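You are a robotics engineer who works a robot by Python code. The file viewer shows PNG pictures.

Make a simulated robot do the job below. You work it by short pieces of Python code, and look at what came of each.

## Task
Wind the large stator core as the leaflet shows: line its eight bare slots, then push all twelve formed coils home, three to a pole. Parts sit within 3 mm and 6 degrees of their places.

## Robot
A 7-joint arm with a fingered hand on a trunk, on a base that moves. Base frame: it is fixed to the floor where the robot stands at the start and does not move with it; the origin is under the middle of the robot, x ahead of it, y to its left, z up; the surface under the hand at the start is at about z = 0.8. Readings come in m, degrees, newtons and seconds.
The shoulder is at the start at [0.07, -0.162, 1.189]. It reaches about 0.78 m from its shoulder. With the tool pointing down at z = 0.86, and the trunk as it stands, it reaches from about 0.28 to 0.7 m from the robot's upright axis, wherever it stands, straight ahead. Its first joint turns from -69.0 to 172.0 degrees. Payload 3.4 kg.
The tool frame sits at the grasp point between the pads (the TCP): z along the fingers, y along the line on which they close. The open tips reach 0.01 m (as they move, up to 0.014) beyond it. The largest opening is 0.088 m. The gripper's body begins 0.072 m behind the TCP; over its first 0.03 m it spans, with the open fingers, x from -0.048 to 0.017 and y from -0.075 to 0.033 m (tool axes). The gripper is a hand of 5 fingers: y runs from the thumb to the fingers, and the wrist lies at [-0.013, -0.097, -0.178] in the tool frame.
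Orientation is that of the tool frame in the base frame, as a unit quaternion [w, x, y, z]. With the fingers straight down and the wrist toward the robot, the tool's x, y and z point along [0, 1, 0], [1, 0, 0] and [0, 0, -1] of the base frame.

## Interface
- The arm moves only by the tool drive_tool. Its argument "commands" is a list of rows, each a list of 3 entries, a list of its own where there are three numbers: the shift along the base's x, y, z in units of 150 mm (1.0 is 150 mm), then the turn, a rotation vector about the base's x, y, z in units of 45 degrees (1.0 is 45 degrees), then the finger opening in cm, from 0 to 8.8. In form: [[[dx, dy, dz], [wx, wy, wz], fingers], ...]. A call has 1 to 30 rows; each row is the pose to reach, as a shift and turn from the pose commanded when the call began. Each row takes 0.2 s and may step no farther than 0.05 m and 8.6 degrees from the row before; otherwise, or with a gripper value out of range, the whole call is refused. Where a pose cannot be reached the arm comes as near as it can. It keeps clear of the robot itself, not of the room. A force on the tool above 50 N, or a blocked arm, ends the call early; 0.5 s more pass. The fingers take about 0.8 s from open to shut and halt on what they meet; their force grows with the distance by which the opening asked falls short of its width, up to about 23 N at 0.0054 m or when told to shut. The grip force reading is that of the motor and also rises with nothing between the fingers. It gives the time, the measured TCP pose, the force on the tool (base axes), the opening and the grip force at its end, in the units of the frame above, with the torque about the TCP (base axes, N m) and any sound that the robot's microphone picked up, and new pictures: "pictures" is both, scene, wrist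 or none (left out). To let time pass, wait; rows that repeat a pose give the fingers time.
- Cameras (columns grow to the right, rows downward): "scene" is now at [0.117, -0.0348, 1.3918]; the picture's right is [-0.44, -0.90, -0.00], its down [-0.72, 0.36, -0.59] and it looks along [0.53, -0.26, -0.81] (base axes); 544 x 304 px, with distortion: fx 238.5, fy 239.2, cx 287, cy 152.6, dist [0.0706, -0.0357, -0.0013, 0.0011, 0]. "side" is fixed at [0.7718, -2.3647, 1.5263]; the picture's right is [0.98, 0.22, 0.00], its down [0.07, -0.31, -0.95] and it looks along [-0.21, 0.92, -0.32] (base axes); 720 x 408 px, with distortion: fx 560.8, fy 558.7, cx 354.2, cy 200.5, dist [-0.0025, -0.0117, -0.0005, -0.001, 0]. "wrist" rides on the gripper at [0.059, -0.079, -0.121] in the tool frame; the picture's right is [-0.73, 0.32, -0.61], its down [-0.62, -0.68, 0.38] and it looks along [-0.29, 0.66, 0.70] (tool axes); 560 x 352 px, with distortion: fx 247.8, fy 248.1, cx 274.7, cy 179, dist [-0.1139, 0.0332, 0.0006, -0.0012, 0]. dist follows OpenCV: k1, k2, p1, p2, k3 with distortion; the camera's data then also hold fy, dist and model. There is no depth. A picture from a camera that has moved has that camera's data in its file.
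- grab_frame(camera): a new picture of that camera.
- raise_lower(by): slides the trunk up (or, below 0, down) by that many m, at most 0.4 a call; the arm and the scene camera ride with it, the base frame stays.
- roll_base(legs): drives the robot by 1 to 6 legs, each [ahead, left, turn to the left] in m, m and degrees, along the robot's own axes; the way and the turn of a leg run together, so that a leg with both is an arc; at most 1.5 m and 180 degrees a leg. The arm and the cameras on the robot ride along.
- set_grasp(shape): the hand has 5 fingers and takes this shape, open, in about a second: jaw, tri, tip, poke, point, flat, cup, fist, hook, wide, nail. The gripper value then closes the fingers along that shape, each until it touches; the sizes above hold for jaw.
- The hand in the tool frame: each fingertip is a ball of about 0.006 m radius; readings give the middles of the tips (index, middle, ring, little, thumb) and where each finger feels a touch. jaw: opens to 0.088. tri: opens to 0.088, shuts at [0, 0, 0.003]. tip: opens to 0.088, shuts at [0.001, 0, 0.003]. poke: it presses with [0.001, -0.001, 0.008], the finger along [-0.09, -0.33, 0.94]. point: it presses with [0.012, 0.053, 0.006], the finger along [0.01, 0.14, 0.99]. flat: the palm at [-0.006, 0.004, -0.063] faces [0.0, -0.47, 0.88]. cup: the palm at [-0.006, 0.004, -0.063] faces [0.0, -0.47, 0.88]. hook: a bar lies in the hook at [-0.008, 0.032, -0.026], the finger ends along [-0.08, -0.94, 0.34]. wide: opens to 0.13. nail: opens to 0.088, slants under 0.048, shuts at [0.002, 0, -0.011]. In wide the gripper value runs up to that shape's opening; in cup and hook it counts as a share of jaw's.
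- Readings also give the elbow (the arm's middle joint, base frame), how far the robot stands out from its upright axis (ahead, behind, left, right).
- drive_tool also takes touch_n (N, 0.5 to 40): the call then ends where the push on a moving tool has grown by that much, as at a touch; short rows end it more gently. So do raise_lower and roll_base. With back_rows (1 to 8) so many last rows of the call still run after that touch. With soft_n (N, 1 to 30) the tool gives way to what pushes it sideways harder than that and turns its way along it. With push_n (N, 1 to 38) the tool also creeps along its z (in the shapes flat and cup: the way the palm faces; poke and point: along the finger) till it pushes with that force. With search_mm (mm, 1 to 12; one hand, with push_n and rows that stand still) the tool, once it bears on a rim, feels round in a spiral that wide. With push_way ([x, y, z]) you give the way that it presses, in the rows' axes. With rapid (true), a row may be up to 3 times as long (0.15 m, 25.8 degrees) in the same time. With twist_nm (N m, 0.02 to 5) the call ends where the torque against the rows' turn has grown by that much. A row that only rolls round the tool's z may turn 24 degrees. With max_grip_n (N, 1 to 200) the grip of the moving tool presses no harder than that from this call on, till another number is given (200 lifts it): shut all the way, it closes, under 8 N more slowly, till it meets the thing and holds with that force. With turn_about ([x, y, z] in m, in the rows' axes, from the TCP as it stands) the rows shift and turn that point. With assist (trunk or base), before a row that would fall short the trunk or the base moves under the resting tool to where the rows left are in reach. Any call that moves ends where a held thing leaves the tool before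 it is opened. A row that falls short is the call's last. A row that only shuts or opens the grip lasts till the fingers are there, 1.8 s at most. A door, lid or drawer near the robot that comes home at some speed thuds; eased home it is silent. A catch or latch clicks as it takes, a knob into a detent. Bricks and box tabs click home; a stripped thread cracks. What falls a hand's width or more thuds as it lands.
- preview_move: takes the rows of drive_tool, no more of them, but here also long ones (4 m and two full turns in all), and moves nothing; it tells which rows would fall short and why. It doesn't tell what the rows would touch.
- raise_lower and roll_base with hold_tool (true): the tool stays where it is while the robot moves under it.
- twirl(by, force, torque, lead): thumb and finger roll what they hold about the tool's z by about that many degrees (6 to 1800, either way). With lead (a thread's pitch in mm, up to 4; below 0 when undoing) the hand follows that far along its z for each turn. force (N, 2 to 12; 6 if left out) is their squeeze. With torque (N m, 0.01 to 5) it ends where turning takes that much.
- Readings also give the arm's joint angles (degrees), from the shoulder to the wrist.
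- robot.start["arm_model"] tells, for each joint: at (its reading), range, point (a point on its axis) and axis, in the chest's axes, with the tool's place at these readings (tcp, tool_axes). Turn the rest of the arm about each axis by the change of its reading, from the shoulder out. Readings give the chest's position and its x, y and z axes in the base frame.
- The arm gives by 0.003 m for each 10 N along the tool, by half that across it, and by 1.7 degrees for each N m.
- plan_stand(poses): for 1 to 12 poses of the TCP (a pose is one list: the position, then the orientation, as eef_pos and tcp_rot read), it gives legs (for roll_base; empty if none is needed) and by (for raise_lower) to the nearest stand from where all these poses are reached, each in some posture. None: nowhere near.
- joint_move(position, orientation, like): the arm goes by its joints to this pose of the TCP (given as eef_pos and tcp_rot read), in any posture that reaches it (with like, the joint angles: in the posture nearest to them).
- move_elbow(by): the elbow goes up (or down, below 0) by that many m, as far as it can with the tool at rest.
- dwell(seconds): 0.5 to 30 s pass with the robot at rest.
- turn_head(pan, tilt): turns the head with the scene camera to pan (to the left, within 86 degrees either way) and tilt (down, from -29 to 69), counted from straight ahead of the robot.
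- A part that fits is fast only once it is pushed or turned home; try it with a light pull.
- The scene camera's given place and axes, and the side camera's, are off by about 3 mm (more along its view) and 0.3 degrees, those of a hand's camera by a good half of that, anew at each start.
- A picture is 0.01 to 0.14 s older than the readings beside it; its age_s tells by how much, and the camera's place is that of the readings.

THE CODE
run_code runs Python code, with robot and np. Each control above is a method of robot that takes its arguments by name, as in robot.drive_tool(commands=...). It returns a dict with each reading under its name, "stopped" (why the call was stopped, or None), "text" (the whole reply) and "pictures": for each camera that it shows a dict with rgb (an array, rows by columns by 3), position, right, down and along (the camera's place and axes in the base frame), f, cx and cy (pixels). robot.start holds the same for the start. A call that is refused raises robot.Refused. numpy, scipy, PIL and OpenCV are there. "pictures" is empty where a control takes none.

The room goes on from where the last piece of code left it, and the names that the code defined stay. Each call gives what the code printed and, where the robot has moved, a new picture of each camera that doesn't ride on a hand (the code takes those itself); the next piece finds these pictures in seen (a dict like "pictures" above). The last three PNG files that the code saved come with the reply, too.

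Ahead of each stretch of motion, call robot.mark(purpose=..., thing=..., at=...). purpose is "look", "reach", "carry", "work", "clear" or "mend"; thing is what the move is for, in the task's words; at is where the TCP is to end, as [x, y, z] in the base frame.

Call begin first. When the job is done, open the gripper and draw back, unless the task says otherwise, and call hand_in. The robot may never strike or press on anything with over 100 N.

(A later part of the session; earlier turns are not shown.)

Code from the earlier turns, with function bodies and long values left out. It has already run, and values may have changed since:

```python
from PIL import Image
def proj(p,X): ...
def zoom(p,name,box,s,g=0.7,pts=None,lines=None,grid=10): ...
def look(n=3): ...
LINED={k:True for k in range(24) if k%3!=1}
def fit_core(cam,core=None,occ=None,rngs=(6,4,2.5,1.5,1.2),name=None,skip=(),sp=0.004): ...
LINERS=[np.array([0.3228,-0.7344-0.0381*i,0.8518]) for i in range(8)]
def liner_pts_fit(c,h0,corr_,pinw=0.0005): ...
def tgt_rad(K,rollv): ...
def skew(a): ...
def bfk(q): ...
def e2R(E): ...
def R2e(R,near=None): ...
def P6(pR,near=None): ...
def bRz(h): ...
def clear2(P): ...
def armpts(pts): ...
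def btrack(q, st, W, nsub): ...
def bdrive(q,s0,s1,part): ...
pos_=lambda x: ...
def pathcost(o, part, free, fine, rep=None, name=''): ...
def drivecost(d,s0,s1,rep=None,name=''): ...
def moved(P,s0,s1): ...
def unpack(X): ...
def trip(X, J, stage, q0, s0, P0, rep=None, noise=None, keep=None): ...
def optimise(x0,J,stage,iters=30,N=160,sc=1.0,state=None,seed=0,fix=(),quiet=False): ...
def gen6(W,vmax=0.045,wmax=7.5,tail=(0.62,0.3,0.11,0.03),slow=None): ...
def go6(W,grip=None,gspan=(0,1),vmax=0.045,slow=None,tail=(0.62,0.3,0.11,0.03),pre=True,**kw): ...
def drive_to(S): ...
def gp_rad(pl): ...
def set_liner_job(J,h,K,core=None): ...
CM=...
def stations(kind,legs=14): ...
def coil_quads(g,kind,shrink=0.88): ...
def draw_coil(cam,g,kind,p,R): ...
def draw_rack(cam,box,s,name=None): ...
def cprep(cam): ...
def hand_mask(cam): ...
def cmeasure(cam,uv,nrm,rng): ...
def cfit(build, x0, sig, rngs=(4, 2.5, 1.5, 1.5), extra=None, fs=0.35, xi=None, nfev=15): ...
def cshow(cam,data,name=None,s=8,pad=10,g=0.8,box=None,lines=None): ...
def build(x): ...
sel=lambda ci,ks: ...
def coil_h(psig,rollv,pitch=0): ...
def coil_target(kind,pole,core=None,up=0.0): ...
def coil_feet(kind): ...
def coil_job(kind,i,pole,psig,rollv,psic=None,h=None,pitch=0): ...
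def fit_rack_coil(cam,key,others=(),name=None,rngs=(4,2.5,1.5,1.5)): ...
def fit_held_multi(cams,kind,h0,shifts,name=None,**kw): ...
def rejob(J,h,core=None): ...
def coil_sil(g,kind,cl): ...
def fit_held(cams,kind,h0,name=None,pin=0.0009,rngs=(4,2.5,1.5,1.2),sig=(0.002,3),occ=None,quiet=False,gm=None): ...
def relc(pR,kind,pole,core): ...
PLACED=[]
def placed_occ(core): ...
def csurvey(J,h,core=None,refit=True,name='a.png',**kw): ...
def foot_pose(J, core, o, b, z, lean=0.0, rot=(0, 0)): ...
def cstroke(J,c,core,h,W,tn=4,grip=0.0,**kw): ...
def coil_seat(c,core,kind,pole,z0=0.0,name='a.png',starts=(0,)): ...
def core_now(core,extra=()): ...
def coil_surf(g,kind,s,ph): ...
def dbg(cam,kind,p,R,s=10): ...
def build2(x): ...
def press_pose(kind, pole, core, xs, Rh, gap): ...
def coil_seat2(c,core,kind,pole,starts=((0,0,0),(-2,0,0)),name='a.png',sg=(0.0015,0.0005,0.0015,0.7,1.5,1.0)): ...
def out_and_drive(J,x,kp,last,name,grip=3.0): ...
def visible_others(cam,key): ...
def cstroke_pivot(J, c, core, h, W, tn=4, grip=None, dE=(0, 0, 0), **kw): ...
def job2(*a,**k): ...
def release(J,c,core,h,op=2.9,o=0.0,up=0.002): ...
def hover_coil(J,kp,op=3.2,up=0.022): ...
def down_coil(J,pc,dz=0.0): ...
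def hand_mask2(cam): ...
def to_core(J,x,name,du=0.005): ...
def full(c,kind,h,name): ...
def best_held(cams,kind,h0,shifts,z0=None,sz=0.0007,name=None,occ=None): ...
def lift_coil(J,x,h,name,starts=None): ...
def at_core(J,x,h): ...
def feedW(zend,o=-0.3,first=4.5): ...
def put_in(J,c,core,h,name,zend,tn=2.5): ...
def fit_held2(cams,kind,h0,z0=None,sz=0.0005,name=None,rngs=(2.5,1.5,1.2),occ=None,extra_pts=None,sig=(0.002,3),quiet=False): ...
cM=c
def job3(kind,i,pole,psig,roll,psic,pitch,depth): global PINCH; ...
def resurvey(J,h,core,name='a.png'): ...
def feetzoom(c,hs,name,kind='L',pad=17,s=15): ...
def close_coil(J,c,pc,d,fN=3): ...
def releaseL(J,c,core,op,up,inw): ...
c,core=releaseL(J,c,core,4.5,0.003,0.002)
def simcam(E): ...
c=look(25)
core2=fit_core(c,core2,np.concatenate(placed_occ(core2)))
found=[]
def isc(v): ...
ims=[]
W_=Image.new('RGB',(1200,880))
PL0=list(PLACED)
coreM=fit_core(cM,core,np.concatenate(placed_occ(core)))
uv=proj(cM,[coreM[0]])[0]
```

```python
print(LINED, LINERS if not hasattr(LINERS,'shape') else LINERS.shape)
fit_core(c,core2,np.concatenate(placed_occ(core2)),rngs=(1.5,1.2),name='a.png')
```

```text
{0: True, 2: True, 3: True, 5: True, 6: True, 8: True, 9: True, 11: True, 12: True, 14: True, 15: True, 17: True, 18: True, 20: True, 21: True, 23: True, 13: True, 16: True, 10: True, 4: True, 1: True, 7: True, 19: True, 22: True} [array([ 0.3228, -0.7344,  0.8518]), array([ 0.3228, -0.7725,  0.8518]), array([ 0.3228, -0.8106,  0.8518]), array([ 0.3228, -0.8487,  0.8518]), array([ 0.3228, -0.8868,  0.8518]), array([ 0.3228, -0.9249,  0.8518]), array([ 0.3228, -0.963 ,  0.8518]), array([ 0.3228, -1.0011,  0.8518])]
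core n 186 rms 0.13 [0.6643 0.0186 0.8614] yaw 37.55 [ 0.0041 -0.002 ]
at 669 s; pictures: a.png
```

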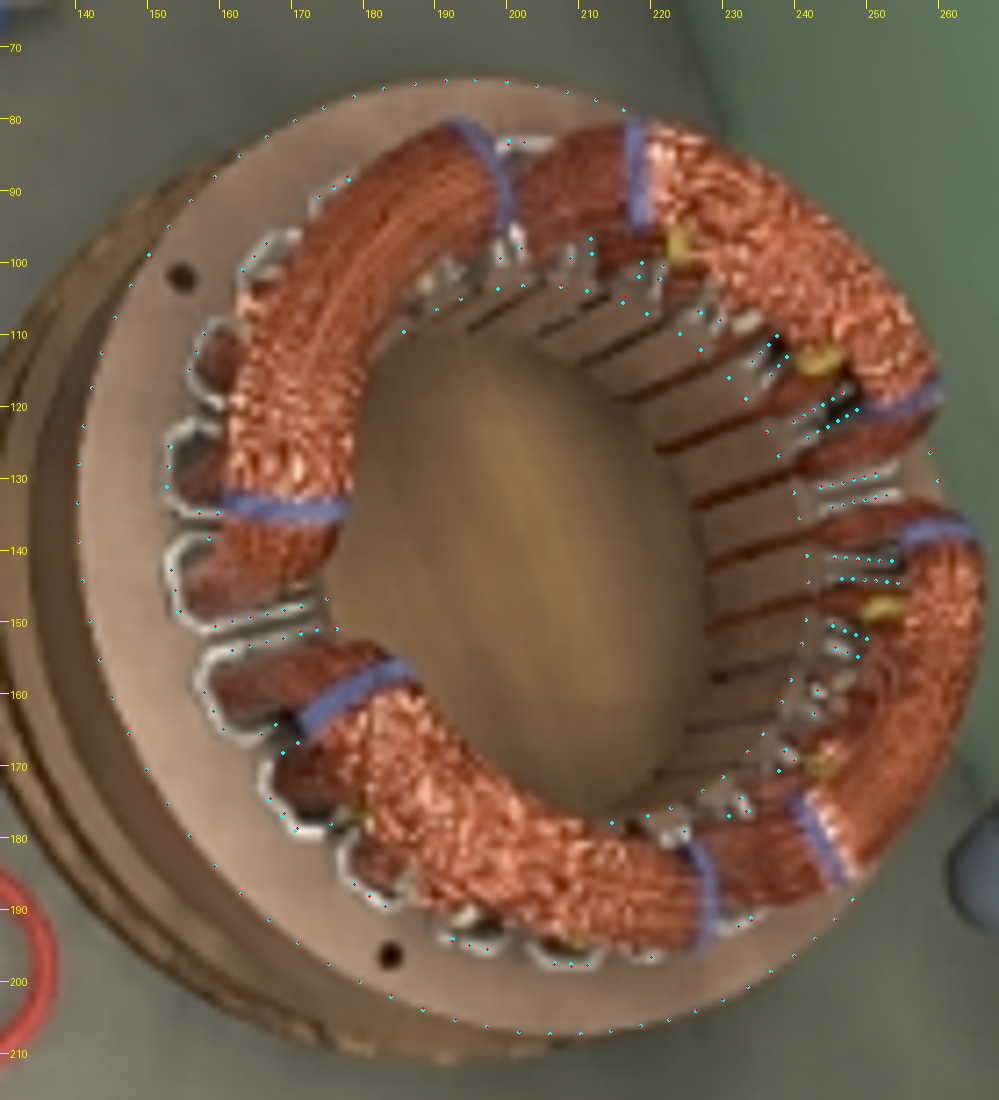

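Request:
hand_in()

```text
Handed in.
```

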